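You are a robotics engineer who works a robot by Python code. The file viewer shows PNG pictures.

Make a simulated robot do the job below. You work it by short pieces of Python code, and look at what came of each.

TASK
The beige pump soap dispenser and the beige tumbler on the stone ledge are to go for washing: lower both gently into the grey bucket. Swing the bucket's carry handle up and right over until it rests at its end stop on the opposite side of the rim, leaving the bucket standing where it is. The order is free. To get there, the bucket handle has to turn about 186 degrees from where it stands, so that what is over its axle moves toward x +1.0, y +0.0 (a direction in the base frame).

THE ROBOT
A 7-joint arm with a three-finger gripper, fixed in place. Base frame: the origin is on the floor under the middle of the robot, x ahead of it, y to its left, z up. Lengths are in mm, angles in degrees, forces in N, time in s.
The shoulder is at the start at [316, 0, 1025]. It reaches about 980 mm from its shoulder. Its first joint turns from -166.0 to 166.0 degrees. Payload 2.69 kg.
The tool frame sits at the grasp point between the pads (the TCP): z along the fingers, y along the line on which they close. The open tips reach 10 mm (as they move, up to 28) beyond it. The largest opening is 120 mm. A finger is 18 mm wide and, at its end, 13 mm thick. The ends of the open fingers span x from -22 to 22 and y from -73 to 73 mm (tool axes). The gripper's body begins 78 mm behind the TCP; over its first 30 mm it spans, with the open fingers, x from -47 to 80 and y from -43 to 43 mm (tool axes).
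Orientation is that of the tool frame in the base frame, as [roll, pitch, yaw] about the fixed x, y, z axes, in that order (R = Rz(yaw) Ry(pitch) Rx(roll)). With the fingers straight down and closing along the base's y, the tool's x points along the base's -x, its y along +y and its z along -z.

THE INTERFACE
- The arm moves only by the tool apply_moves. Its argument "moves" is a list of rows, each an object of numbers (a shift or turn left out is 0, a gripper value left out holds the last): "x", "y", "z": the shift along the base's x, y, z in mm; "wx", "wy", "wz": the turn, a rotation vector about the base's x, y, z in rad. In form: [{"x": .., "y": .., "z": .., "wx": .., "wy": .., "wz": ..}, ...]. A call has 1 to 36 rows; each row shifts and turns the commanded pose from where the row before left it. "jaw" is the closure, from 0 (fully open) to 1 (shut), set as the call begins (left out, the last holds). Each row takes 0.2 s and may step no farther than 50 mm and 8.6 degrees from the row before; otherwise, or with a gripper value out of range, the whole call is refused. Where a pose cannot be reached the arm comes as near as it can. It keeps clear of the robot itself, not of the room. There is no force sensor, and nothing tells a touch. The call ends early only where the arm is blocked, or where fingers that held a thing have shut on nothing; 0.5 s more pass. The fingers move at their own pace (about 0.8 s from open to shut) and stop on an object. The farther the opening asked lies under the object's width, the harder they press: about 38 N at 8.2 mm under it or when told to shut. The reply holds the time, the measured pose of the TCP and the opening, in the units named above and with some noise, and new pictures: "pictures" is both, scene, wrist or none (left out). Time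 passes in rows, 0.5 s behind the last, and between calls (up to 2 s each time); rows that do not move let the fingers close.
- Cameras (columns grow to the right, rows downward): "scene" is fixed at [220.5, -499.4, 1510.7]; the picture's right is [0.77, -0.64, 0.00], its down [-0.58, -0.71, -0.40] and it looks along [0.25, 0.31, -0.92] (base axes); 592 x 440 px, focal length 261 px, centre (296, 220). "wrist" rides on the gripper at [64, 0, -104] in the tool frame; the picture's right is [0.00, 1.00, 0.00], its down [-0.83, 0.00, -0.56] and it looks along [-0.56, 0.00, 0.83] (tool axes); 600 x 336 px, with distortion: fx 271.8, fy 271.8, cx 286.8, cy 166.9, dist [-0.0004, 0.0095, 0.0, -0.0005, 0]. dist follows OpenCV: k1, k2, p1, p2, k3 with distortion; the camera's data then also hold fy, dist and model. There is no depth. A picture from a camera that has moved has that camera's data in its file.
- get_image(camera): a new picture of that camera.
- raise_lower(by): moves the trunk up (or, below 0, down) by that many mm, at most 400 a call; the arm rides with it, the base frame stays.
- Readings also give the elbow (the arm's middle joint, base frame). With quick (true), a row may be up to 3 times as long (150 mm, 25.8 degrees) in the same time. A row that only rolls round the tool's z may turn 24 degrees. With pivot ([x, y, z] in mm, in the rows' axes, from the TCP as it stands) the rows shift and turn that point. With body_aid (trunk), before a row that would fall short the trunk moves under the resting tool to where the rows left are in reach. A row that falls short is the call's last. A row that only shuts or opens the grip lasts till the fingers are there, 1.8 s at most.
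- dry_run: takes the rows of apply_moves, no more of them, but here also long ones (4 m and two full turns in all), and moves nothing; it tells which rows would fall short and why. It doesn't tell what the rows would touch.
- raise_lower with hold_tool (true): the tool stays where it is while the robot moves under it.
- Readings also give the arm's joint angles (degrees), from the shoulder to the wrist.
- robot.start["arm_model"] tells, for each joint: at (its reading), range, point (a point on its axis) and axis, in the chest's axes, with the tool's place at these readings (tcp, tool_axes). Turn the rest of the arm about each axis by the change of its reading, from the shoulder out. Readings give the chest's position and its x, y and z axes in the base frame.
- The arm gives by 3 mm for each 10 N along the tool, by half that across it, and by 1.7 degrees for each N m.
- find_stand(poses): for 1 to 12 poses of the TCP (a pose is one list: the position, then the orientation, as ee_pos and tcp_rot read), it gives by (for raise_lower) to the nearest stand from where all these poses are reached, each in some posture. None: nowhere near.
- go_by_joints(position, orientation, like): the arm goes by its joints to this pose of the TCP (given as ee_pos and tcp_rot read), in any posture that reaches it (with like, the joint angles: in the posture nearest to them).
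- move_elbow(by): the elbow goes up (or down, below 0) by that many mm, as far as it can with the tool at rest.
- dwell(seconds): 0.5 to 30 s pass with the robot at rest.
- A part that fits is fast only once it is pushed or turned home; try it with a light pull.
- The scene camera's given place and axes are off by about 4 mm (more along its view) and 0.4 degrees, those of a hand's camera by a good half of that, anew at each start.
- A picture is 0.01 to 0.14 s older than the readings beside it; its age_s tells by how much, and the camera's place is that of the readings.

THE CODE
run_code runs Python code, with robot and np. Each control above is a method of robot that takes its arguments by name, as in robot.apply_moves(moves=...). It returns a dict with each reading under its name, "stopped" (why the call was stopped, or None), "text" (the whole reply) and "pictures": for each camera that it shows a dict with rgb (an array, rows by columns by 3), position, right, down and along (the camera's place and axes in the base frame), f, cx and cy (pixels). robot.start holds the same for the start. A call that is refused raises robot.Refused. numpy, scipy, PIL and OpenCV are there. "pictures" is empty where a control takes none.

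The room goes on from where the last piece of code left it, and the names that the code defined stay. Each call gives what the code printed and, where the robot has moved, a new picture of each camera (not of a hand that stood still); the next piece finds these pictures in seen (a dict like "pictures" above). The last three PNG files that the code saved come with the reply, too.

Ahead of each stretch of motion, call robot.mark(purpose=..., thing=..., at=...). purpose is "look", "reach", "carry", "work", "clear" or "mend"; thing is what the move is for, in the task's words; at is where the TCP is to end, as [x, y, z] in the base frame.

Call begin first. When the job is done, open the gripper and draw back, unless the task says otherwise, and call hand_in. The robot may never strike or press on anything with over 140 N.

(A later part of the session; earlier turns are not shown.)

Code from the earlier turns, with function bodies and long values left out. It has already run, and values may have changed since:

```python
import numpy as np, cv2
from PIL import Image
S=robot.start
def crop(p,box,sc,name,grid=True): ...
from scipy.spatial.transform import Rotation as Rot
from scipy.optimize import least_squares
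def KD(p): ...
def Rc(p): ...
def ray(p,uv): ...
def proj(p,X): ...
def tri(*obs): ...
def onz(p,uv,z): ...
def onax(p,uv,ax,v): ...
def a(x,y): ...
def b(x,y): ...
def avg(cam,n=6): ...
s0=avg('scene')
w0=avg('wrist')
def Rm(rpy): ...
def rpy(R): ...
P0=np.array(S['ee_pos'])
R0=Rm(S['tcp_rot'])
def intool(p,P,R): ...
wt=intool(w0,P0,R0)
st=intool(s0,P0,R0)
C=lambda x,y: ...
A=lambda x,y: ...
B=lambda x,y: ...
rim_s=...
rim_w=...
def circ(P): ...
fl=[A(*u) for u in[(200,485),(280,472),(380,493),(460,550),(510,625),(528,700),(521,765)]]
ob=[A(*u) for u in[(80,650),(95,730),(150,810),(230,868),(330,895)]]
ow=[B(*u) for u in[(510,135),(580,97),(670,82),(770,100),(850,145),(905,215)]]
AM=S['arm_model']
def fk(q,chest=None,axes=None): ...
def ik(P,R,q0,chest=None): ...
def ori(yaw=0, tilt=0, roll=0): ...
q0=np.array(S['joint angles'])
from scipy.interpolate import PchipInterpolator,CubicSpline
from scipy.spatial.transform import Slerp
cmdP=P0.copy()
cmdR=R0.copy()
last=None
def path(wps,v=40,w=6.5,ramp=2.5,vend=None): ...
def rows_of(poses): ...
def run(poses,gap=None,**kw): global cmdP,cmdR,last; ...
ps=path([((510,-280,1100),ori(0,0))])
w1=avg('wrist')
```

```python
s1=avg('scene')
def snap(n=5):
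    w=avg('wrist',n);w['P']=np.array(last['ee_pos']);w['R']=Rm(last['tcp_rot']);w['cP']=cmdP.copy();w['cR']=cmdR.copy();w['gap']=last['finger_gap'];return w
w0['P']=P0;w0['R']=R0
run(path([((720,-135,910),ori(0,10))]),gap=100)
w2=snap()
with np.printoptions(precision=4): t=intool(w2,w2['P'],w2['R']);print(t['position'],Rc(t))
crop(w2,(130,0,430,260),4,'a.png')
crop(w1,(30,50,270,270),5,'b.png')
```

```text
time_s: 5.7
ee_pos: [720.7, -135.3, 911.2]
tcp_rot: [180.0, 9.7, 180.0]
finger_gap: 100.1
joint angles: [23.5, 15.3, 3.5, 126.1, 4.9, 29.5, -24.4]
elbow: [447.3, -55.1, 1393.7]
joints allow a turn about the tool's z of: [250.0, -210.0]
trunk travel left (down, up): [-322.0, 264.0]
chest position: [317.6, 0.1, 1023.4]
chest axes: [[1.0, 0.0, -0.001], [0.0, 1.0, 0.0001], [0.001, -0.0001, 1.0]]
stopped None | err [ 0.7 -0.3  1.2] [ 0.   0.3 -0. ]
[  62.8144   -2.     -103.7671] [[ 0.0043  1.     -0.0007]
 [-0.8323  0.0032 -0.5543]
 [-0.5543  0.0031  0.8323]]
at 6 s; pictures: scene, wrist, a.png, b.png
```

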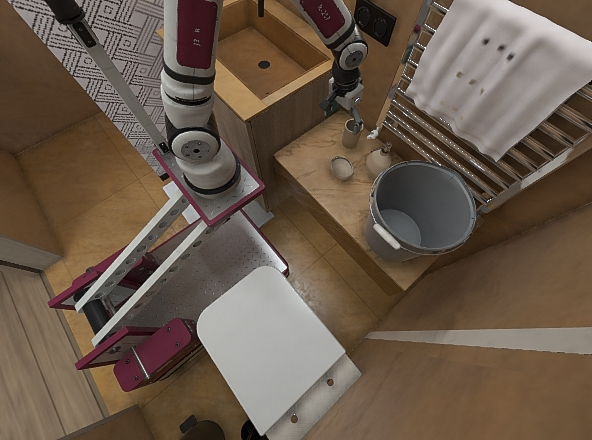

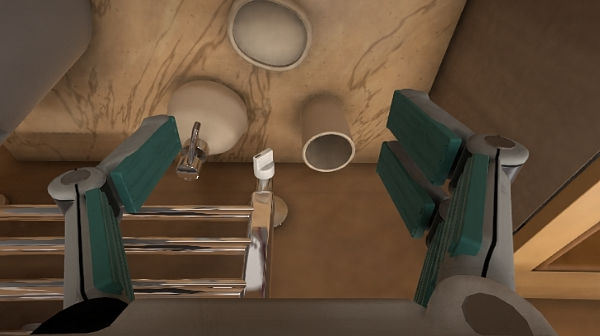

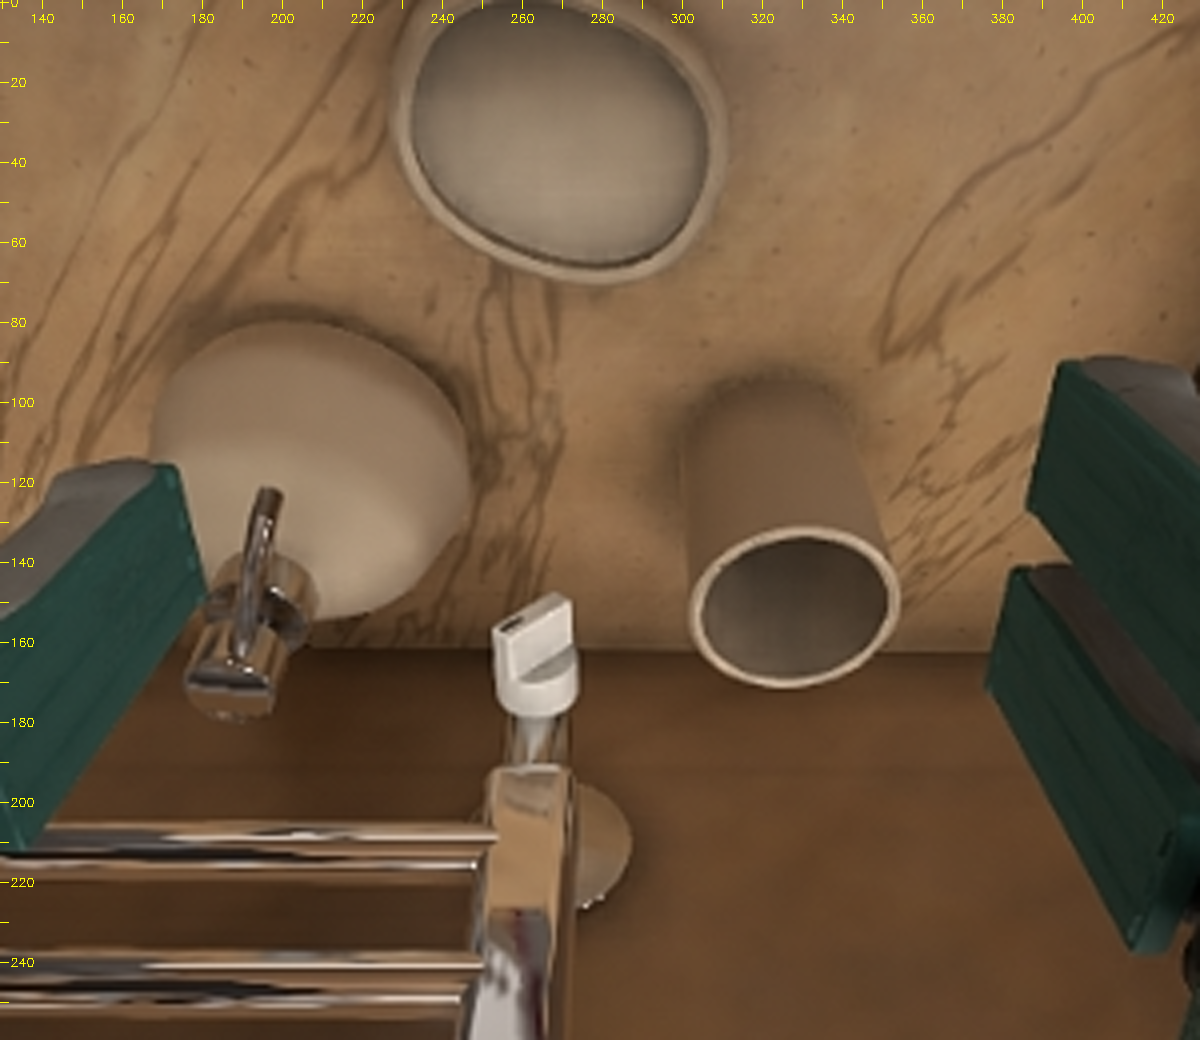

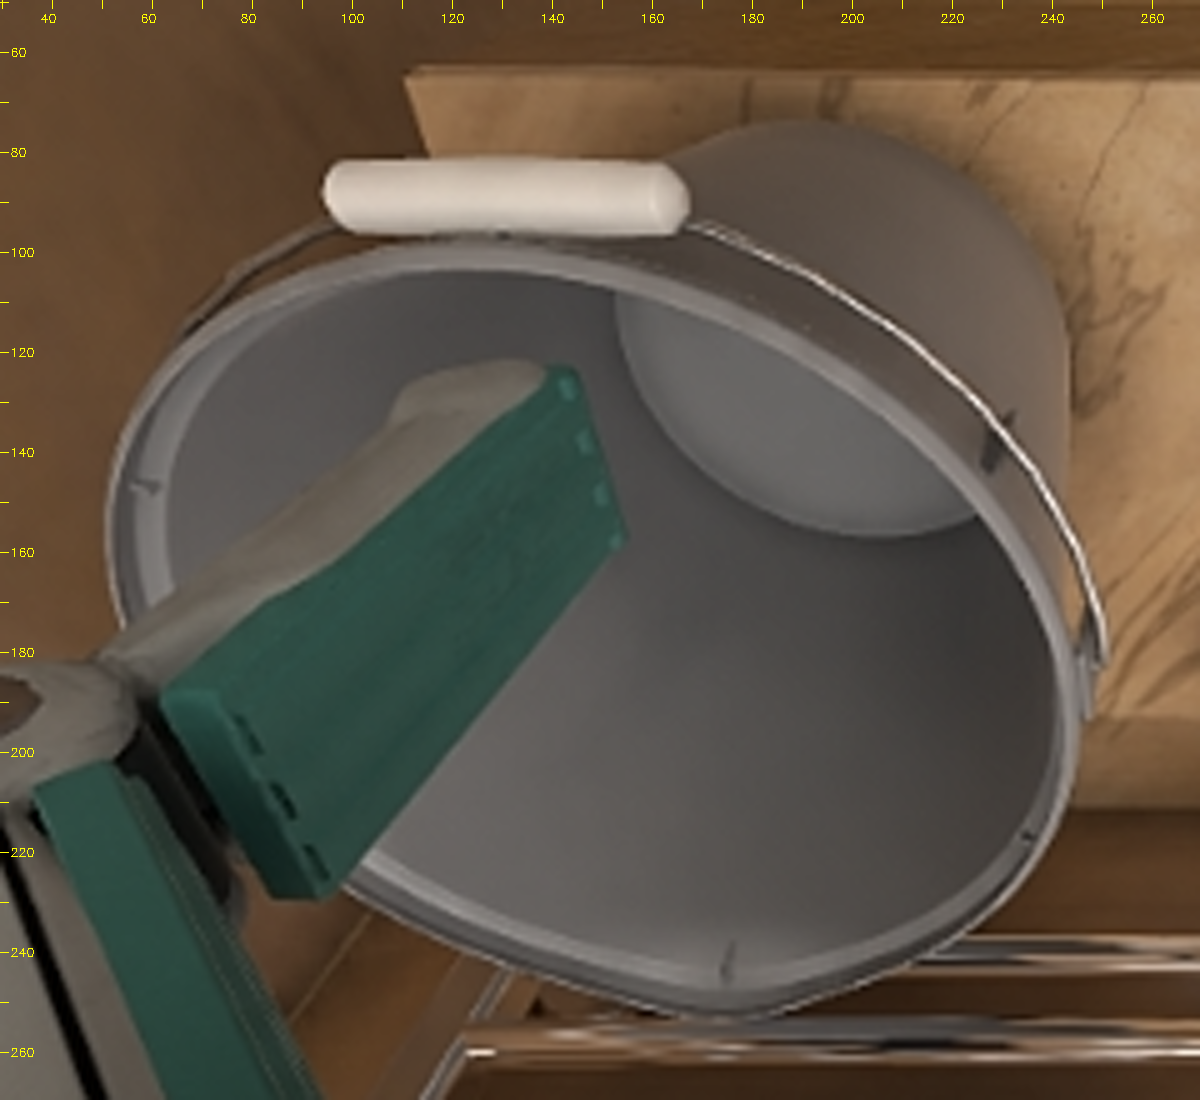

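```python
def ortho(p,z,x0=520,x1=940,y0=-640,y1=60,res=1):
    xs=np.arange(x0,x1,res);ys=np.arange(y0,y1,res);X,Y=np.meshgrid(xs,ys,indexing='ij')
    uv=proj(p,np.c_[X.ravel(),Y.ravel(),np.full(X.size,z)]).reshape(*X.shape,2).astype(np.float32)
    return cv2.remap(p['rgb'],uv[...,0],uv[...,1],cv2.INTER_CUBIC)
V=[s1,w0,w1,w2]
O=[ortho(p,690) for p in V]
im=np.vstack([np.hstack(O[:2]),np.hstack(O[2:])]);Image.fromarray(im).save('a.png')
W1=lambda x,y:(150+x/4-.5,40+y/4-.5);W2=lambda x,y:(130+x/4-.5,y/4-.5);W1b=lambda x,y:(30+x/5-.5,50+y/5-.5)
print(tri((w0,b(1087,564)),(w1,W1(885,666)),(w2,W2(795,608))))
print(tri((w0,b(1124,405)),(w1,W1(922,506)),(w2,W2(886,358))))
```

```text
(array([878.6, -81.1, 722.2]), [array([ 0.6, -0.2]), array([-0.5,  0. ]), array([-0.6,  0.6])])
(array([841.6, -35.5, 611. ]), [array([ 0.3, -0.2]), array([-0.7,  0.9]), array([ 0.7, -1.2])])
at 6 s; pictures: a.png
```

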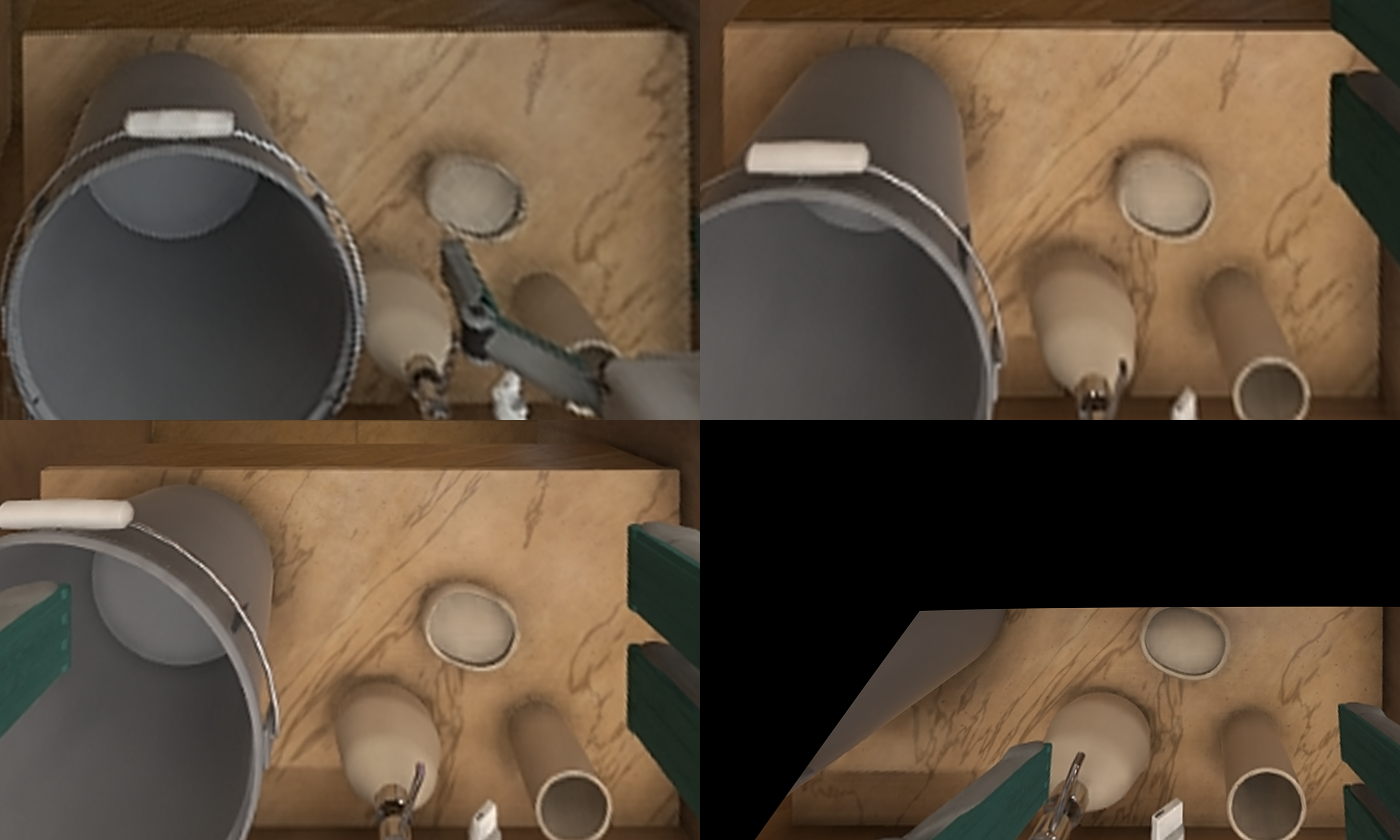

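```python
Z0=612;box=dict(x0=550,x1=1030,y0=-680,y1=120)
O=[ortho(p,Z0,**box) for p in V]
def hp(im,s=1.5):
    g=np.log(cv2.cvtColor(im,cv2.COLOR_RGB2GRAY).astype(np.float32)+5);return cv2.GaussianBlur(g,(0,0),s)-cv2.GaussianBlur(g,(0,0),7)
def stone(im):
    f=cv2.GaussianBlur(im,(0,0),1.5).astype(float);return (f[...,0]>f[...,2]*1.42)&(f[...,0]>80)&(f[...,0]<f[...,2]*2.2)
H=[hp(o) for o in O];M=[stone(o) for o in O]
tracks=[];h=22;sr=22
vis=[o.copy() for o in O]
for i in range(66,425,24):
  for j in range(50,750,24):
    if M[2][i-h:i+h+1,j-h:j+h+1].mean()<.995: continue
    T=H[2][i-h:i+h+1,j-h:j+h+1]
    gy,gx=np.gradient(T);ev=np.linalg.eigvalsh([[np.sum(gx*gx),np.sum(gx*gy)],[np.sum(gx*gy),np.sum(gy*gy)]])
    if ev[0]/ev[1]<.13 or ev[0]<.004: continue
    X=np.array([box['x0']+i,box['y0']+j,Z0],float)
    if X[0]>815 and -145<X[1]<-10: continue
    if X[0]>780 and -335<X[1]<-175: continue
    if np.hypot(X[0]-770,X[1]+155)<85: continue
    ob={2:proj(w1,X)[0]}
    for k in(0,1,3):
        c=cv2.matchTemplate(H[k][i-h-sr:i+h+sr+1,j-h-sr:j+h+sr+1],T,cv2.TM_CCOEFF_NORMED)
        y,x=np.unravel_index(c.argmax(),c.shape)
        if c.max()<(.68 if k==0 else .8) or min(x,y)<1 or max(x,y)>=2*sr: continue
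        Hs=np.array([[c[y+1,x]+c[y-1,x]-2*c[y,x],(c[y+1,x+1]+c[y-1,x-1]-c[y+1,x-1]-c[y-1,x+1])/4],[0,c[y,x+1]+c[y,x-1]-2*c[y,x]]]);Hs[1,0]=Hs[0,1]
        d=np.array([y-sr,x-sr])-np.linalg.solve(Hs,[(c[y+1,x]-c[y-1,x])/2,(c[y,x+1]-c[y,x-1])/2])
        if M[k][i+y-sr-h:i+y-sr+h+1,j+x-sr-h:j+x-sr+h+1].mean()<.98: continue
        ob[k]=proj(V[k],X+[d[0],d[1],0])[0];cv2.line(vis[k],(j,i),(int(j+d[1]),int(i+d[0])),(0,0,255),2)
    if len(ob)>1: tracks.append((X,ob,True))
print(len(tracks))
Image.fromarray(np.vstack([np.hstack(vis[:2]),np.hstack(vis[2:])])).save('a.png')
```

```text
73
at 6 s; pictures: a.png
```

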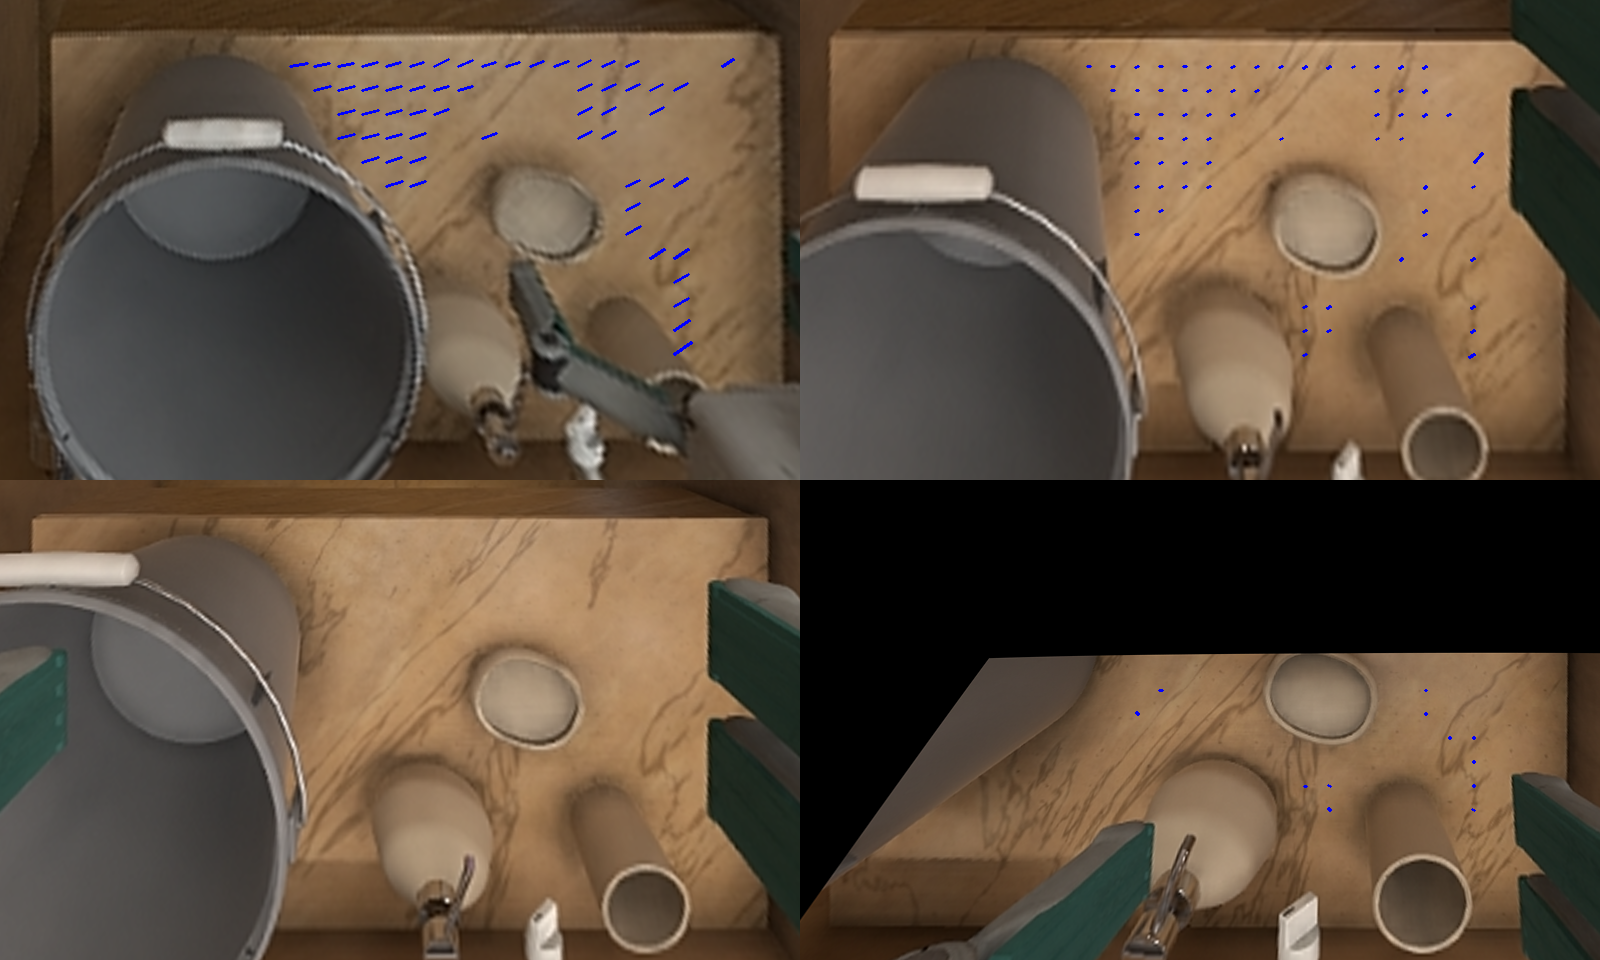

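```python
man={'tumbler top':{0:a(265,153),1:b(1087,564),2:W1(885,666),3:W2(795,608)},
'pump top':{0:a(470,270),1:b(829,617),2:W1(599,716),3:W2(229,699)},
'nozzle':{0:a(371,308),1:b(870,530),2:W1(644,614),3:W2(271,492)},
'spoutmark':{0:a(850,468),1:b(412,715),2:W1b(728,965)},
'rimmark+y':{0:A(416,113),1:B(967,940),2:W1b(1027,836)},
'rimmark-y':{1:B(131,614),2:W1b(153,486)},
'valve tip':{1:b(966,557),2:W1(754,657),3:W2(557,594)},
'rad corner':{1:b(958,650),2:W1(746,757),3:W2(530,767)},
'lug+y':{0:A(132,372),1:B(972,507),2:W1b(1013,411)},
'ledge c':{1:B(210,35),2:W1b(404,78)},
'grip mid':{0:A(255,692),1:B(521,360),2:W1b(509,197)},
}
allt=list(tracks)
for k,ob in man.items(): allt.append((tri(*[(V[i],u) for i,u in ob.items() if i>0])[0],ob,k=='ledge c'))
def adj(p,d):
    q=dict(p);R=Rc(p);R=Rot.from_matrix(R).as_matrix()
    q['position']=p['position']+R.T@d[:3];R2=Rot.from_rotvec(np.radians(d[3:6])).as_matrix()@R
    q['right'],q['down'],q['along']=R2;return q
wtm=dict(wt)
for k in('position','right','down','along'): wtm[k]=np.mean([intool(w,w['P'],w['R'])[k] for w in(w0,w1,w2)],0)
FA=lambda x,y:(x/4-.5,80+y/4-.5);FB=lambda x,y:(390+x/4-.5,80+y/4-.5)
fing=np.array([FA(582,175),FA(620,315),FA(295,432),FA(383,597),FB(140,68),FB(98,218),FB(443,292),FB(352,486),FB(77,283),FB(43,403),FB(305,560),FB(238,700)])
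def fpts(f):
    zt,zb,hw,c,yt,yb=f
    return np.array([[x0+s*hw,sy*y,z] for x0,sy in((0,-1),(c,1),(-c,1)) for y,z in((yt,zt),(yb,zb)) for s in(1,-1)])
obs=[[(n,t[1][k]) for n,t in enumerate(allt) if k in t[1]] for k in range(4)]
pl=np.array([t[2] for t in allt])
def cams(x): return [adj(V[0],x[:6])]+[adj(V[k],x[6:12]+x[6+6*k:12+6*k]) for k in(1,2,3)]
def res(x):
    cs=cams(x);X=x[37:].reshape(-1,3);r=[]
    for k in range(4):
        e=((proj(cs[k],X[[n for n,_ in obs[k]]])-np.array([u for _,u in obs[k]]))/.35).ravel();r.append(e/np.sqrt(np.sqrt(1+(e/2)**2)))
    r+=[(X[pl,2]-x[30])/.2,x[:6]/[4,4,7,.4,.4,.4],x[6:12]/[2.5,2.5,4,.25,.25,.25],x[12:30]/np.tile([.6,.6,.6,.08,.08,.08],3)]
    r+=[((proj(adj(wtm,x[6:12]),fpts(x[31:37]))-fing)/1.2).ravel(),(x[31:37]-[10,-39,9,13.3,60,60])/[.7,5,.5,.5,.4,.4]]
    return np.concatenate(r)
x0=np.r_[np.zeros(30),612,10,-39,9,13.3,60,60,np.ravel([t[0] for t in allt])]
sol=least_squares(res,x0);x=sol.x
sd=np.sqrt(np.diag(np.linalg.inv(sol.jac.T@sol.jac)))
with np.printoptions(precision=2): print(sol.cost,len(sol.fun));print(x[:30].reshape(5,6));print(sd[:12]);print(x[30:37],sd[30])
CS=cams(x);DS=x[:6].copy();DW=x[6:12].copy();ZL=x[30]
for n,k in enumerate(man): 
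    X=x[37:].reshape(-1,3)[len(tracks)+n];print(k,X,sd[37:].reshape(-1,3)[len(tracks)+n],[proj(CS[i],X)[0]-u for i,u in man[k].items()])
wtc=adj(wtm,DW);print(wtc['position'],(proj(wtc,fpts(x[31:37]))-fing).ravel())
```

```text
58.019093410352454 624
[[-0.36  1.13 -6.38  0.14 -0.6  -0.48]
 [ 2.88  1.01  5.8  -0.08 -0.19 -0.01]
 [ 0.19  0.15  0.07  0.02 -0.05  0.1 ]
 [-0.33  0.13 -0.07  0.04  0.06 -0.05]
 [ 0.17 -0.27 -0.01 -0.04 -0.03 -0.04]]
[2.46 2.13 1.96 0.13 0.15 0.14 0.3  0.51 0.86 0.12 0.11 0.1 ]
[610.17   9.83 -35.67   8.63  12.78  59.53  60.69] 1.7474255644056067
tumbler top [882.5 -75.7 717.4] [3.3 1.4 3.7] [array([-0.2,  0.3]), array([ 0. , -0.1]), array([ 0. , -0.1]), array([-0. ,  0.3])]
pump top [ 866.9 -247.2  776.1] [1.6 1.  1.7] [array([ 0.3, -0.3]), array([0. , 0.4]), array([0. , 0.1]), array([-0. , -0.4])]
nozzle [ 806.6 -225.4  761.9] [1.5 0.9 1.8] [array([-0.5,  0.9]), array([ 0.2, -0. ]), array([-0. , -0.5]), array([-0.1,  0.5])]
spoutmark [ 844.4 -478.9  860.8] [2.5 1.3 2.4] [array([ 0.1, -0.2]), array([0.1, 0.1]), array([-0.1, -0.2])]
rimmark+y [ 776.6 -362.2  864.7] [2.7 1.  2.8] [array([-0.1, -0.1]), array([-0.1, -0.2]), array([-0. ,  0.1])]
rimmark-y [ 643.8 -595.1  862.3] [1.6 1.8 2.3] [array([-0.1,  0.1]), array([ 0. , -0.1])]
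valve tip [ 871.6 -155.4  722.8] [2.4 1.  2.8] [array([0. , 0.2]), array([-0.1,  0.1]), array([ 0. , -0.1])]
rad corner [ 906.4 -163.4  767.4] [2.7 1.  2.5] [array([0.2, 0.3]), array([-0.2, -0. ]), array([ 0. , -0.1])]
lug+y [ 641.6 -360.3  816.9] [1.7 0.9 2.8] [array([-0.2,  0.2]), array([-0.2,  0.2]), array([0.1, 0. ])]
ledge c [ 591.4 -641.8  610.2] [1.6 1.7 1.8] [array([0.2, 0.5]), array([-0.2, -0.2])]
grip mid [ 565.5 -478.6  847.5] [1.1 1.1 1.9] [array([-0.1, -0.1]), array([-0.1, -0.1]), array([-0. ,  0.1])]
[ 58.9   1.7 -99.6] [-0.6  0.1  0.3 -1.2  0.1  0.4  0.6  0.4  0.7 -0.2  0.  -0.1  0.7 -0.1 -1.5 -0.3  0.5 -0.3  0.2 -0.4  0.2  0.7 -0.9  0.4]
at 6 s; pictures: none, as the robot has not moved
```

```python
sc=adj(s0,DS);c0,c1,c2=CS[1:]
tr=[W2(*u) for u in[(808,527),(740,543),(700,580),(689,620),(715,667),(780,688),(850,670),(890,635),(900,598),(875,548)]]
print('tumbler',circ([onz(c2,u,717) for u in tr]),'bottom',[onz(c2,W2(*u),ZL+3) for u in[(770,377),(684,435),(846,425)]])
rim1=[W1b(*u) for u in[(480,257),(330,280),(220,345),(160,440),(148,540),(400,868),(520,925),(900,935),(1027,836),(1063,740),(1040,610),(950,470),(820,365),(650,282)]]
for z in(855,860,865,870): print(z,circ([onz(sc,u,z) for u in rim_s]),circ([onz(c0,u,z) for u in rim_w]),circ([onz(c1,u,z) for u in rim1]))
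fl1=[W1b(*u) for u in[(614,300),(625,370),(670,450),(750,510),(870,537),(970,520)]]
ob1=[W1b(*u) for u in[(690,150),(740,130),(810,121),(900,140),(990,200),(1050,280)]]
for z in(612,616,620,625): print(z,circ([onz(sc,u,z) for u in fl]),circ([onz(c1,u,z) for u in fl1]),onz(c0,B(700,520),z),onz(c1,fl1[4],z))
print('outer bottom',circ([onz(c1,u,ZL) for u in ob1]+[onz(c0,u,ZL) for u in ow]+[onz(sc,u,ZL) for u in ob]))
print('pivot',tri((c0,B(1058,771)),(c1,W1b(1100,665))))
print('grip ends',tri((c0,B(692,362)),(c1,W1b(690,203))),tri((c0,B(349,360)),(c1,W1b(324,190))))
print('wall',onz(c2,W2(640,650),ZL),onz(c1,W1(1050,688),ZL))
for xx in (870,890): print('towel',[onax(sc,u,0,xx) for u in[(406,93),(496,161),(455,130),(453,2),(590,42)]])
def ring(c,r,z,n=60): t=np.linspace(0,2*np.pi,n);return np.c_[c[0]+r*np.cos(t),c[1]+r*np.sin(t),np.full(n,z)]
def over(p,bx,scl,curves,name=None,col=(0,255,255)):
    im=crop(p,bx,scl,'/tmp/t.png')
    for cu in curves:
        uv=(proj(p,cu)-bx[:2]+.5)*scl
        cv2.polylines(im,[np.round(uv).astype(np.int32)],False,col,1,cv2.LINE_AA)
    if name: Image.fromarray(im).save(name)
    return im
D=np.array([866.9,-247.2])
prof=[(40,610),(52,650),(46,690),(15,728),(15,748),(12,753),(12,776)]
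cv=[ring(D,r,z) for r,z in prof]
ims=[over(c2,(155,70,265,190),5,cv),over(c1,(265,155,331,230),8,cv),over(c0,(290,192,340,252),10,cv)]
ims2=[over(c2,(155,70,265,190),5,[]),over(c1,(265,155,331,230),8,[]),over(c0,(290,192,340,252),10,[])]
Image.fromarray(np.vstack([np.hstack(ims),np.hstack(ims2)])).save('a.png')
```

```text
tumbler (array([884.4, -75.8]), np.float64(35.7), np.float64(0.2)) bottom [array([852.3, -76.8, 613.2]), array([ 878.2, -109.2,  613.2]), array([873.3, -44.1, 613.2])]
855 (array([ 718.6, -478.1]), np.float64(135.4), np.float64(1.2)) (array([ 722.6, -482. ]), np.float64(136.2), np.float64(1.6)) (array([ 715.4, -483.8]), np.float64(136.1), np.float64(1.8))
860 (array([ 714.8, -478.3]), np.float64(134.4), np.float64(1.2)) (array([ 717.3, -480.5]), np.float64(134.7), np.float64(1.6)) (array([ 711.6, -480.8]), np.float64(134.1), np.float64(1.7))
865 (array([ 711. , -478.5]), np.float64(133.4), np.float64(1.2)) (array([ 712. , -478.9]), np.float64(133.3), np.float64(1.6)) (array([ 707.8, -477.8]), np.float64(132.1), np.float64(1.7))
870 (array([ 707.2, -478.6]), np.float64(132.3), np.float64(1.1)) (array([ 706.7, -477.4]), np.float64(131.8), np.float64(1.6)) (array([ 704. , -474.8]), np.float64(130.2), np.float64(1.7))
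612 (array([ 715.1, -478.6]), np.float64(101.4), np.float64(0.5)) (array([ 715.4, -484.3]), np.float64(100.3), np.float64(1.3)) [ 815.3 -483.   612. ] [ 813.4 -484.8  612. ]
616 (array([ 712.9, -478.7]), np.float64(100.9), np.float64(0.5)) (array([ 713.6, -482.9]), np.float64(99.7), np.float64(1.3)) [ 812.  -482.2  616. ] [ 811.  -483.3  616. ]
620 (array([ 710.7, -478.8]), np.float64(100.5), np.float64(0.5)) (array([ 711.8, -481.5]), np.float64(99.0), np.float64(1.3)) [ 808.7 -481.4  620. ] [ 808.5 -481.9  620. ]
625 (array([ 708. , -478.9]), np.float64(99.9), np.float64(0.5)) (array([ 709.6, -479.8]), np.float64(98.1), np.float64(1.3)) [ 804.5 -480.4  625. ] [ 805.4 -480.2  625. ]
Traceback (most recent call last):
  File "code11", line 10, in <module>
    print('outer bottom',circ([onz(c1,u,ZL) for u in ob1]+[onz(c0,u,ZL) for u in ow]+[onz(sc,u,ZL) for u in ob]))
                                                                                      ~~~^^^^^^^^^
  File "code2", line 24, in onz
    o,d=ray(p,uv);return o+d*(z-o[2])/d[2]
        ~~~^^^^^^
  File "code2", line 11, in ray
    n=cv2.undistortPoints(np.array([[uv]],float),K,D)[0,0]
      ~~~~~~~~~~~~~~~~~~~^^^^^^^^^^^^^^^^^^^^^^^^^^^^
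cv2.error: OpenCV(4.12.0) /io/opencv/modules/calib3d/src/undistort.dispatch.cpp:538: error: (-215:Assertion failed) npoints >= 0 && src.isContinuous() && (depth == CV_32F || depth == CV_64F) in function 'undistortPoints'
at 6 s; pictures: none, as the robot has not moved
```

```python
obs_=[A(*u) for u in[(80,650),(95,730),(150,810),(230,868),(330,895)]]
print('outer bottom',circ([onz(c1,u,ZL) for u in ob1]+[onz(c0,u,ZL) for u in ow]+[onz(sc,u,ZL) for u in obs_]))
print('pivot',tri((c0,B(1058,771)),(c1,W1b(1100,665))))
print('grip ends',tri((c0,B(692,362)),(c1,W1b(690,203))),tri((c0,B(349,360)),(c1,W1b(324,190))))
print('wall',onz(c2,W2(640,650),ZL),onz(c1,W1(1050,688),ZL))
for xx in (870,890): print('towel',[onax(sc,u,0,xx) for u in[(406,93),(496,161),(455,130),(453,2),(590,42)]])
def ring(c,r,z,n=60): t=np.linspace(0,2*np.pi,n);return np.c_[c[0]+r*np.cos(t),c[1]+r*np.sin(t),np.full(n,z)]
def over(p,bx,scl,curves,name=None,col=(0,255,255)):
    im=crop(p,bx,scl,'/tmp/t.png')
    for cu in curves:
        uv=(proj(p,cu)-bx[:2]+.5)*scl
        cv2.polylines(im,[np.round(uv).astype(np.int32)],False,col,1,cv2.LINE_AA)
    if name: Image.fromarray(im).save(name)
    return im
DC=np.array([866.9,-247.2])
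prof=[(40,610),(52,650),(46,690),(15,728),(15,748),(12,753),(12,776)]
cv=[ring(DC,r,z) for r,z in prof]
ims=[over(c2,(155,70,265,190),5,cv),over(c1,(265,155,331,230),8,cv),over(c0,(290,192,340,252),10,cv)]
ims2=[over(c2,(155,70,265,190),5,[]),over(c1,(265,155,331,230),8,[]),over(c0,(290,192,340,252),10,[])]
Image.fromarray(np.vstack([np.hstack(ims),np.hstack(ims2)])).save('a.png')
```

```text
outer bottom (array([ 709.3, -479.4]), np.float64(100.7), np.float64(1.3))
pivot (array([ 709.6, -333.7,  857.7]), [array([ 0., -0.]), array([-0.,  0.])])
grip ends (array([ 567.4, -432.8,  845.8]), [array([ 0.1, -0.1]), array([-0.1,  0.1])]) (array([ 562.6, -522.3,  852.3]), [array([ 0., -0.]), array([-0.1,  0. ])])
wall [ 998.6 -125.4  610.2] [999.4  93.8 610.2]
towel [array([ 870. , -225.2,  974.8]), array([ 870. , -526.4,  968.1]), array([ 870., -398.,  971.]), array([ 870. , -234.2, 1203. ]), array([ 870. , -479.9, 1242.3])]
towel [array([ 890. , -216.7,  958.2]), array([ 890. , -527.2,  951.2]), array([ 890. , -394.8,  954.3]), array([ 890. , -226. , 1193.4]), array([ 890. , -479.2, 1233.9])]
at 6 s; pictures: t.png, a.png
```

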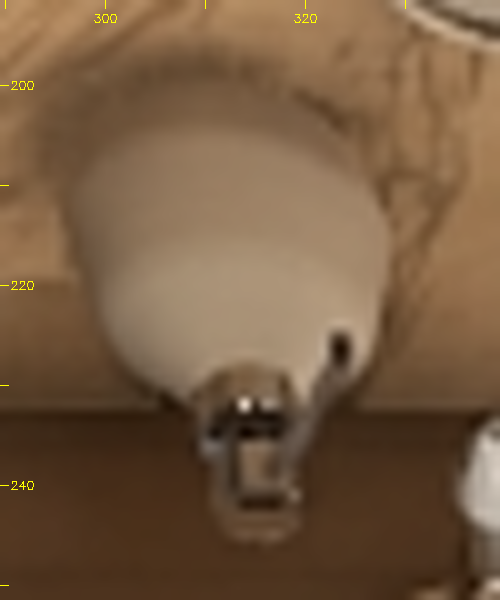

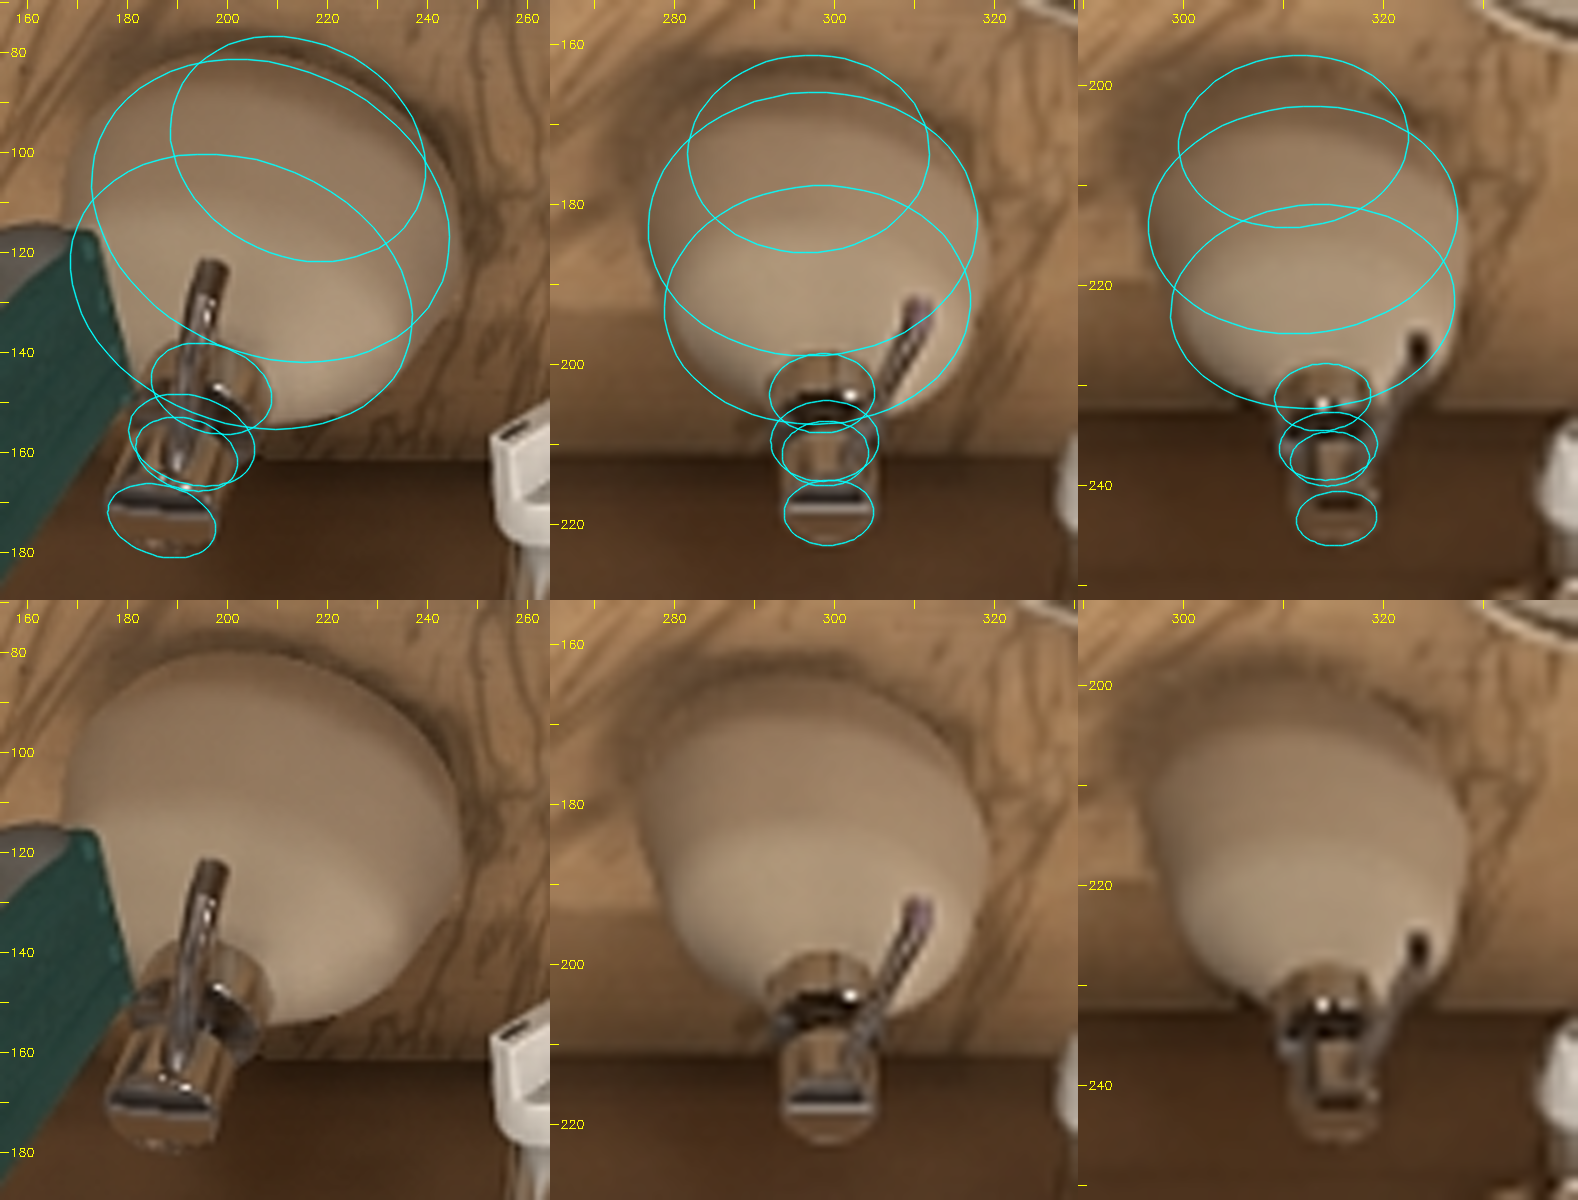

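```python
import os
def over(p,bx,scl,curves,name=None,col=(0,255,255)):
    im=crop(p,bx,scl,'/tmp/t.jpg')
    for cu in curves:
        uv=(proj(p,cu)-bx[:2]+.5)*scl
        cv2.polylines(im,[np.round(uv).astype(np.int32)],False,col,1,cv2.LINE_AA)
    if name: Image.fromarray(im).save(name)
    return im
TC=np.array([884.,-76]);BC=np.array([711.,-479.5])
def sim(poses,every=2):
    q=np.array(last['joint angles']);ch=last['chest position']
    for i,(p,r) in enumerate(poses):
        q,e=ik(p,r,q,ch)
        if i%every==0 or i==len(poses)-1: print(p,q,round(e,1),'elbow',fk(q,ch)[2][3],'wrist',fk(q,ch)[2][5])
Rg=ori(-25,8);Pg=np.r_[TC,707.]
u=lambda d:np.array([np.cos(np.radians(d)),np.sin(np.radians(d))])
TP=BC+56*u(55)
ps=path([(Pg-60*Rg[:,2],Rg),(Pg,Rg),(Pg+[-10,5,70],Rg),((770,-200,980),ori(10,8)),((*TP,1000),ori(55,8)),((*TP,715),ori(55,8))],v=45,w=8)
print(len(ps));sim(ps)
print(robot.dry_run(moves=rows_of(ps))['text'])
```

```text
29
[ 729.9 -130.3  906.6] [ 22.   16.9   3.1 125.2   4.6  28.6 -21.9] 0.0 elbow [ 457.3  -54.1 1389.1] wrist [ 689.4 -129.8 1138.5]
[799.3 -99.2 871.2] [ 10.6  27.1  -1.7 115.5   2.9  28.1  -5.7] 0.0 elbow [ 526.   -39.9 1356.5] wrist [ 761.6  -93.8 1103.5]
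[857.5 -76.7 811.4] [  2.8  39.4  -6.1 105.1   5.1  27.4   7. ] 0.0 elbow [ 594.8  -17.5 1303.7] wrist [ 824.4  -66.  1044.2]
[881.6 -74.2 730.7] [ 1.2 51.  -7.4 98.6  7.8 23.2 12.6] 0.0 elbow [ 645.6  -11.3 1242. ] wrist [851.9 -60.5 963.8]
[876.8 -71.5 761.5] [  0.5  47.1  -8.  100.3   7.4  25.5  13. ] 0.0 elbow [ 629.9   -7.5 1264.2] wrist [847.1 -57.8 994.6]
[849.8 -85.8 846.5] [  4.7  35.2  -5.4 105.6   4.3  31.5   3. ] 0.0 elbow [ 572.9  -24.3 1323.5] wrist [ 818.2  -77.2 1079.6]
[ 807.3 -131.4  926.9] [ 14.3  24.   -1.9 108.8   3.9  39.5 -15. ] 0.0 elbow [ 504.8  -48.9 1367.8] wrist [ 774.6 -129.4 1160. ]
[ 773.4 -189.3  976.5] [ 24.5  18.8  -0.1 107.4   5.9  47.2 -36.1] 0.0 elbow [ 465.   -67.4 1383.7] wrist [ 741.  -193.8 1209.6]
[ 758.8 -267.6  989. ] [ 35.7  22.1   1.8 100.    7.4  53.8 -60.7] 0.0 elbow [ 466.2 -105.4 1373.9] wrist [ 728.6 -280.1 1222.1]
[ 748.  -372.6  996.8] [ 46.7  30.8   3.8  84.4   6.6  63.9 -84.2] 0.0 elbow [ 478.9 -167.8 1342.4] wrist [ 722.2 -392.7 1229.9]
[ 743.2 -432.9 1000. ] [  52.1   38.3    6.3   70.9    4.1   72.5 -101.7] 0.0 elbow [ 487.6 -212.4 1309.4] wrist [ 723.6 -459.2 1233.1]
[ 743.1 -433.6  972.7] [  52.4   39.7    6.7   73.     3.8   69.3 -103.6] 0.0 elbow [ 490.9 -218.5 1302.6] wrist [ 724.3 -460.5 1205.8]
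[ 743.1 -433.6  888.8] [  52.5   44.6    6.6   78.4    3.7   59.  -104.7] 0.0 elbow [ 504.6 -237.  1277.4] wrist [ 724.3 -460.5 1121.9]
[ 743.1 -433.6  768.6] [  52.4   54.8    6.4   80.4    3.5   46.9 -106. ] 0.0 elbow [ 529.2 -268.5 1219.7] wrist [ 724.3 -460.5 1001.7]
[ 743.1 -433.6  715. ] [  52.3   60.4    6.3   79.2    3.4   42.6 -106.6] 0.0 elbow [ 540.  -281.8 1185.9] wrist [ 724.3 -460.5  948.1]
every row is in reach
at 6 s; pictures: scene, wrist
```

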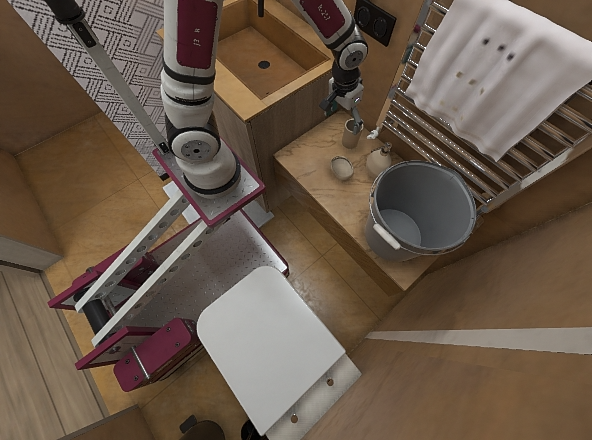

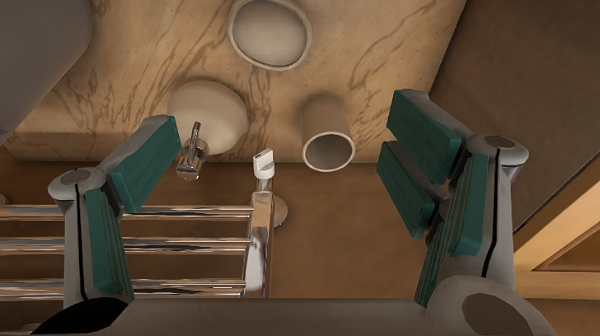

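```python
run(path([((835,-84,850),ori(-18,9)),(Pg-60*Rg[:,2],Rg)]),gap=92)
w3=snap();c3=adj(w3,DW)
over(c3,(150,40,430,260),4,[ring(TC,35.7,717),ring(TC,33,611)],'a.png');
```

```text
time_s: 7.9
ee_pos: [876.7, -73.8, 768.5]
tcp_rot: [-180.0, 7.7, 155.2]
finger_gap: 92.0
joint angles: [2.7, 45.9, -5.2, 100.5, 2.9, 26.4, 16.2]
elbow: [622.8, -17.7, 1270.7]
joints allow a turn about the tool's z of: [200.0, -240.0]
trunk travel left (down, up): [-322.0, 264.0]
chest position: [317.3, 1.0, 1023.1]
chest axes: [[1.0, 0.0001, -0.0012], [-0.0001, 1.0, -0.0001], [0.0012, 0.0001, 1.0]]
stopped None | err [ 0.3 -1.3  2.1] [0.1 0.3 0.2]
at 8 s; pictures: scene, wrist, a.png
```

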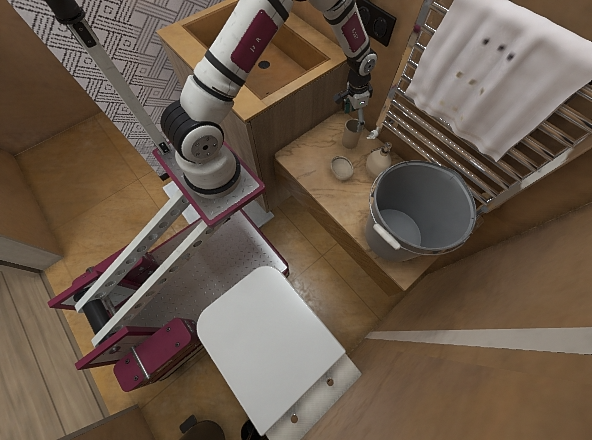

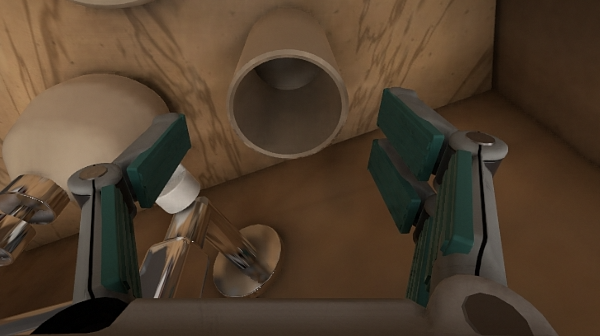

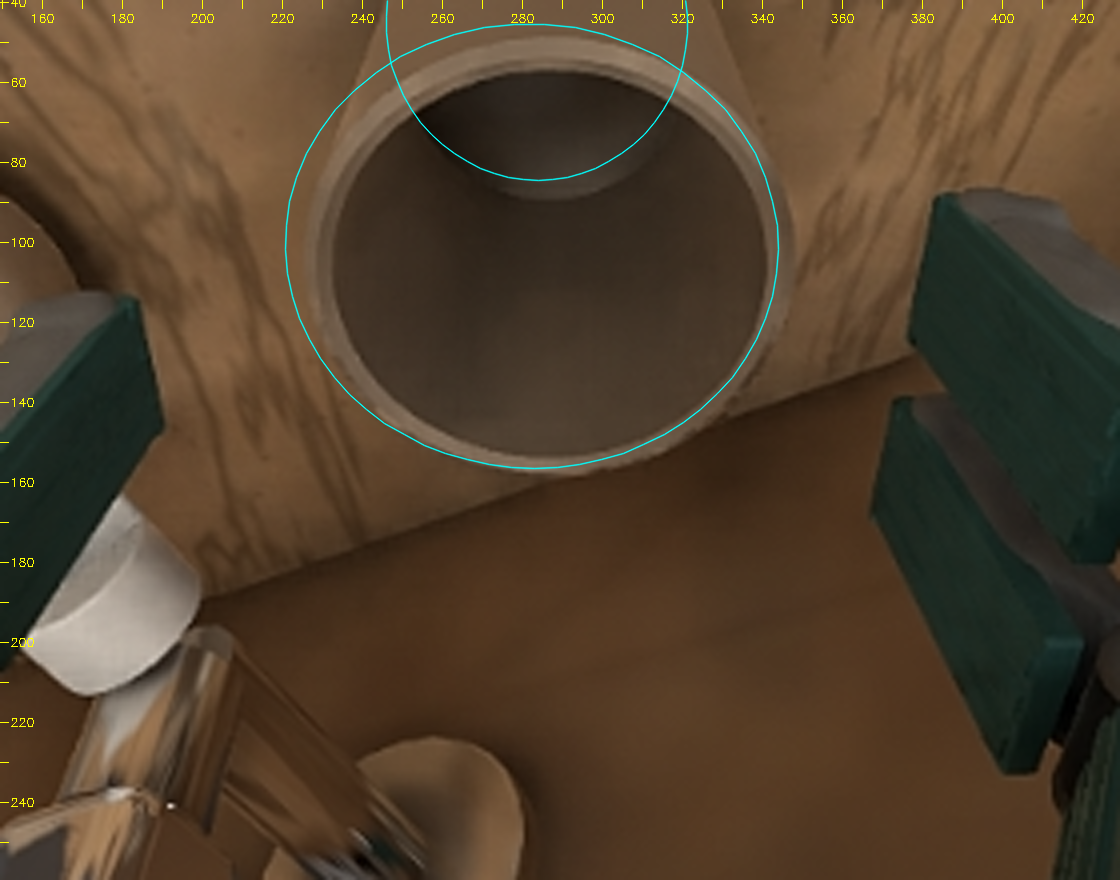

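```python
with np.printoptions(precision=4): t=intool(w3,w3['P'],w3['R']);print(t['position'],Rc(t))
W3=lambda x,y:(150+x/4-.5,40+y/4-.5)
tr3=[W3(*u_) for u_ in[(545,36),(440,62),(350,140),(310,265),(350,380),(440,450),(550,477),(660,452),(750,375),(795,260),(760,145),(670,64)]]
def fromtool(t,P,R):
    q=dict(t);q['position']=P+R@t['position']
    for k in('right','down','along'):q[k]=R@t[k]
    return q
c3b=fromtool(wtc,w3['P'],w3['R'])
for z in(712,715,717,720): print(z,circ([onz(c2,u_,z) for u_ in tr]),circ([onz(c3,u_,z) for u_ in tr3]),circ([onz(c3b,u_,z) for u_ in tr3]))
print('tips',onax(wtc,W3(137,297),1,-46),onax(wtc,W3(163,428),1,-46),onax(wtc,W3(936,198),1,46),onax(wtc,W3(870,512),1,46))
crop(w3,(0,0,360,300),3,'a.png');
```

```text
[  63.4849   -0.2289 -103.5397] [[ 0.0055  1.     -0.0002]
 [-0.8318  0.0045 -0.5551]
 [-0.5551  0.0033  0.8319]]
712 (array([888.6, -74.7]), np.float64(36.3), np.float64(0.2)) (array([889.3, -75.2]), np.float64(36.7), np.float64(0.3)) (array([889.6, -76.3]), np.float64(36.8), np.float64(0.3))
715 (array([886.1, -75.3]), np.float64(35.9), np.float64(0.2)) (array([887.7, -74.5]), np.float64(36.0), np.float64(0.3)) (array([888. , -75.7]), np.float64(36.1), np.float64(0.3))
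717 (array([884.4, -75.8]), np.float64(35.7), np.float64(0.2)) (array([886.7, -74.1]), np.float64(35.5), np.float64(0.3)) (array([887. , -75.2]), np.float64(35.6), np.float64(0.3))
720 (array([881.8, -76.4]), np.float64(35.3), np.float64(0.2)) (array([885.1, -73.4]), np.float64(34.7), np.float64(0.3)) (array([885.4, -74.5]), np.float64(34.8), np.float64(0.3))
tips [  8.5 -46.   21.1] [ -8.8 -46.   20.4] [20.6 46.  21.7] [-22.2  46.   22.1]
at 8 s; pictures: a.png
```

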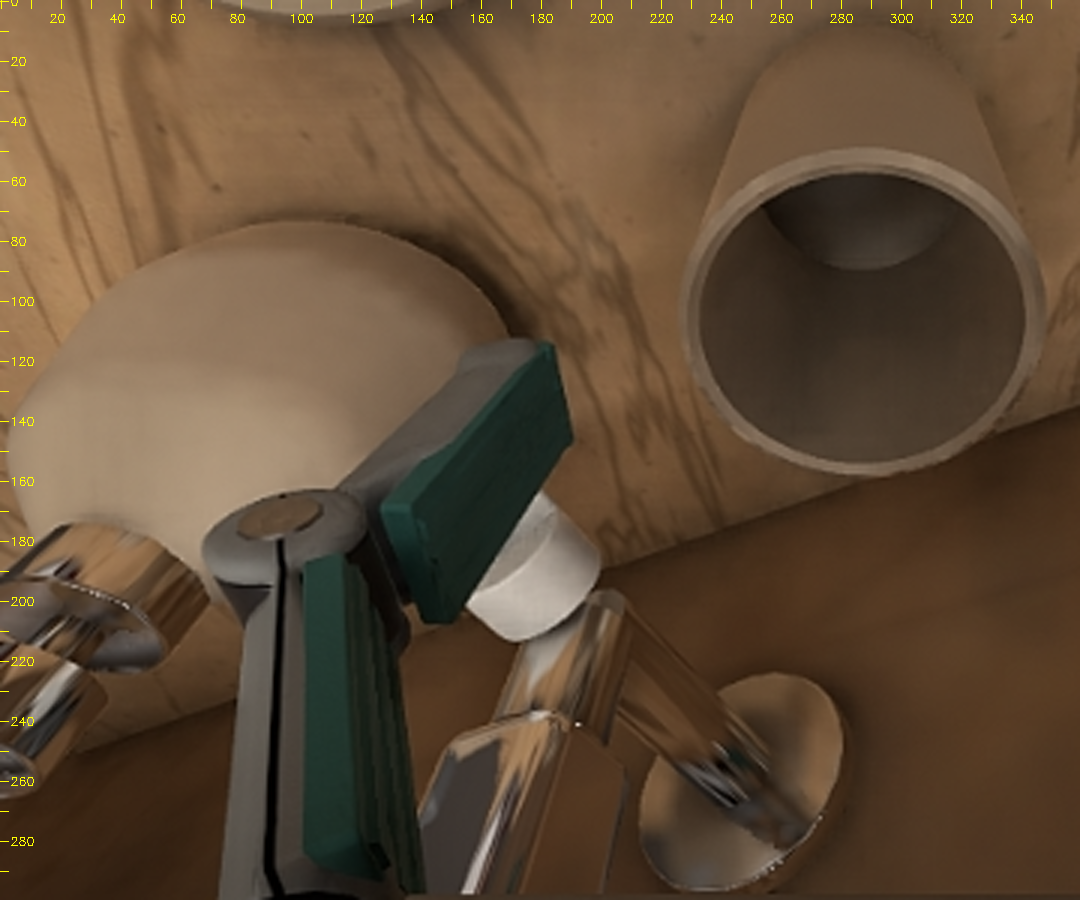

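```python
TC=np.array([888.5,-75.]);Pg=np.array([887.,-73.7,702.5])
run(path([(Pg,Rg)],v=22,ramp=2))
run([(cmdP,cmdR)]*2,gap=62)
w4=snap();c4=adj(w4,DW)
over(c4,(130,20,450,300),3,[ring(TC,36.3,713),ring(TC,33,608)],'a.png');
```

```text
time_s: 9.3
ee_pos: [887.2, -73.5, 703.2]
tcp_rot: [-179.9, 7.7, 155.3]
finger_gap: 92.0
joint angles: [3.2, 54.3, -4.6, 96.5, 3.4, 22.1, 16.1]
elbow: [656.0, -23.1, 1225.9]
joints allow a turn about the tool's z of: [200.0, -240.0]
trunk travel left (down, up): [-322.0, 264.0]
chest position: [317.3, 1.0, 1023.1]
chest axes: [[1.0, 0.0, -0.0013], [0.0, 1.0, -0.0001], [0.0013, 0.0001, 1.0]]
stopped None | err [0.2 0.2 0.7] [0.  0.3 0.3]
time_s: 10.0
ee_pos: [887.2, -73.7, 703.3]
tcp_rot: [-179.9, 8.1, 155.3]
finger_gap: 71.6
joint angles: [2.8, 54.2, -5.0, 96.8, 3.3, 21.5, 16.4]
elbow: [655.7, -18.5, 1223.1]
joints allow a turn about the tool's z of: [200.0, -240.0]
trunk travel left (down, up): [-322.0, 264.0]
chest position: [317.3, 0.9, 1023.1]
chest axes: [[1.0, 0.0, -0.0013], [0.0, 1.0, 0.0], [0.0013, 0.0, 1.0]]
stopped None | err [0.2 0.  0.8] [-0.1 -0.   0.3]
at 10 s; pictures: scene, wrist, a.png
```

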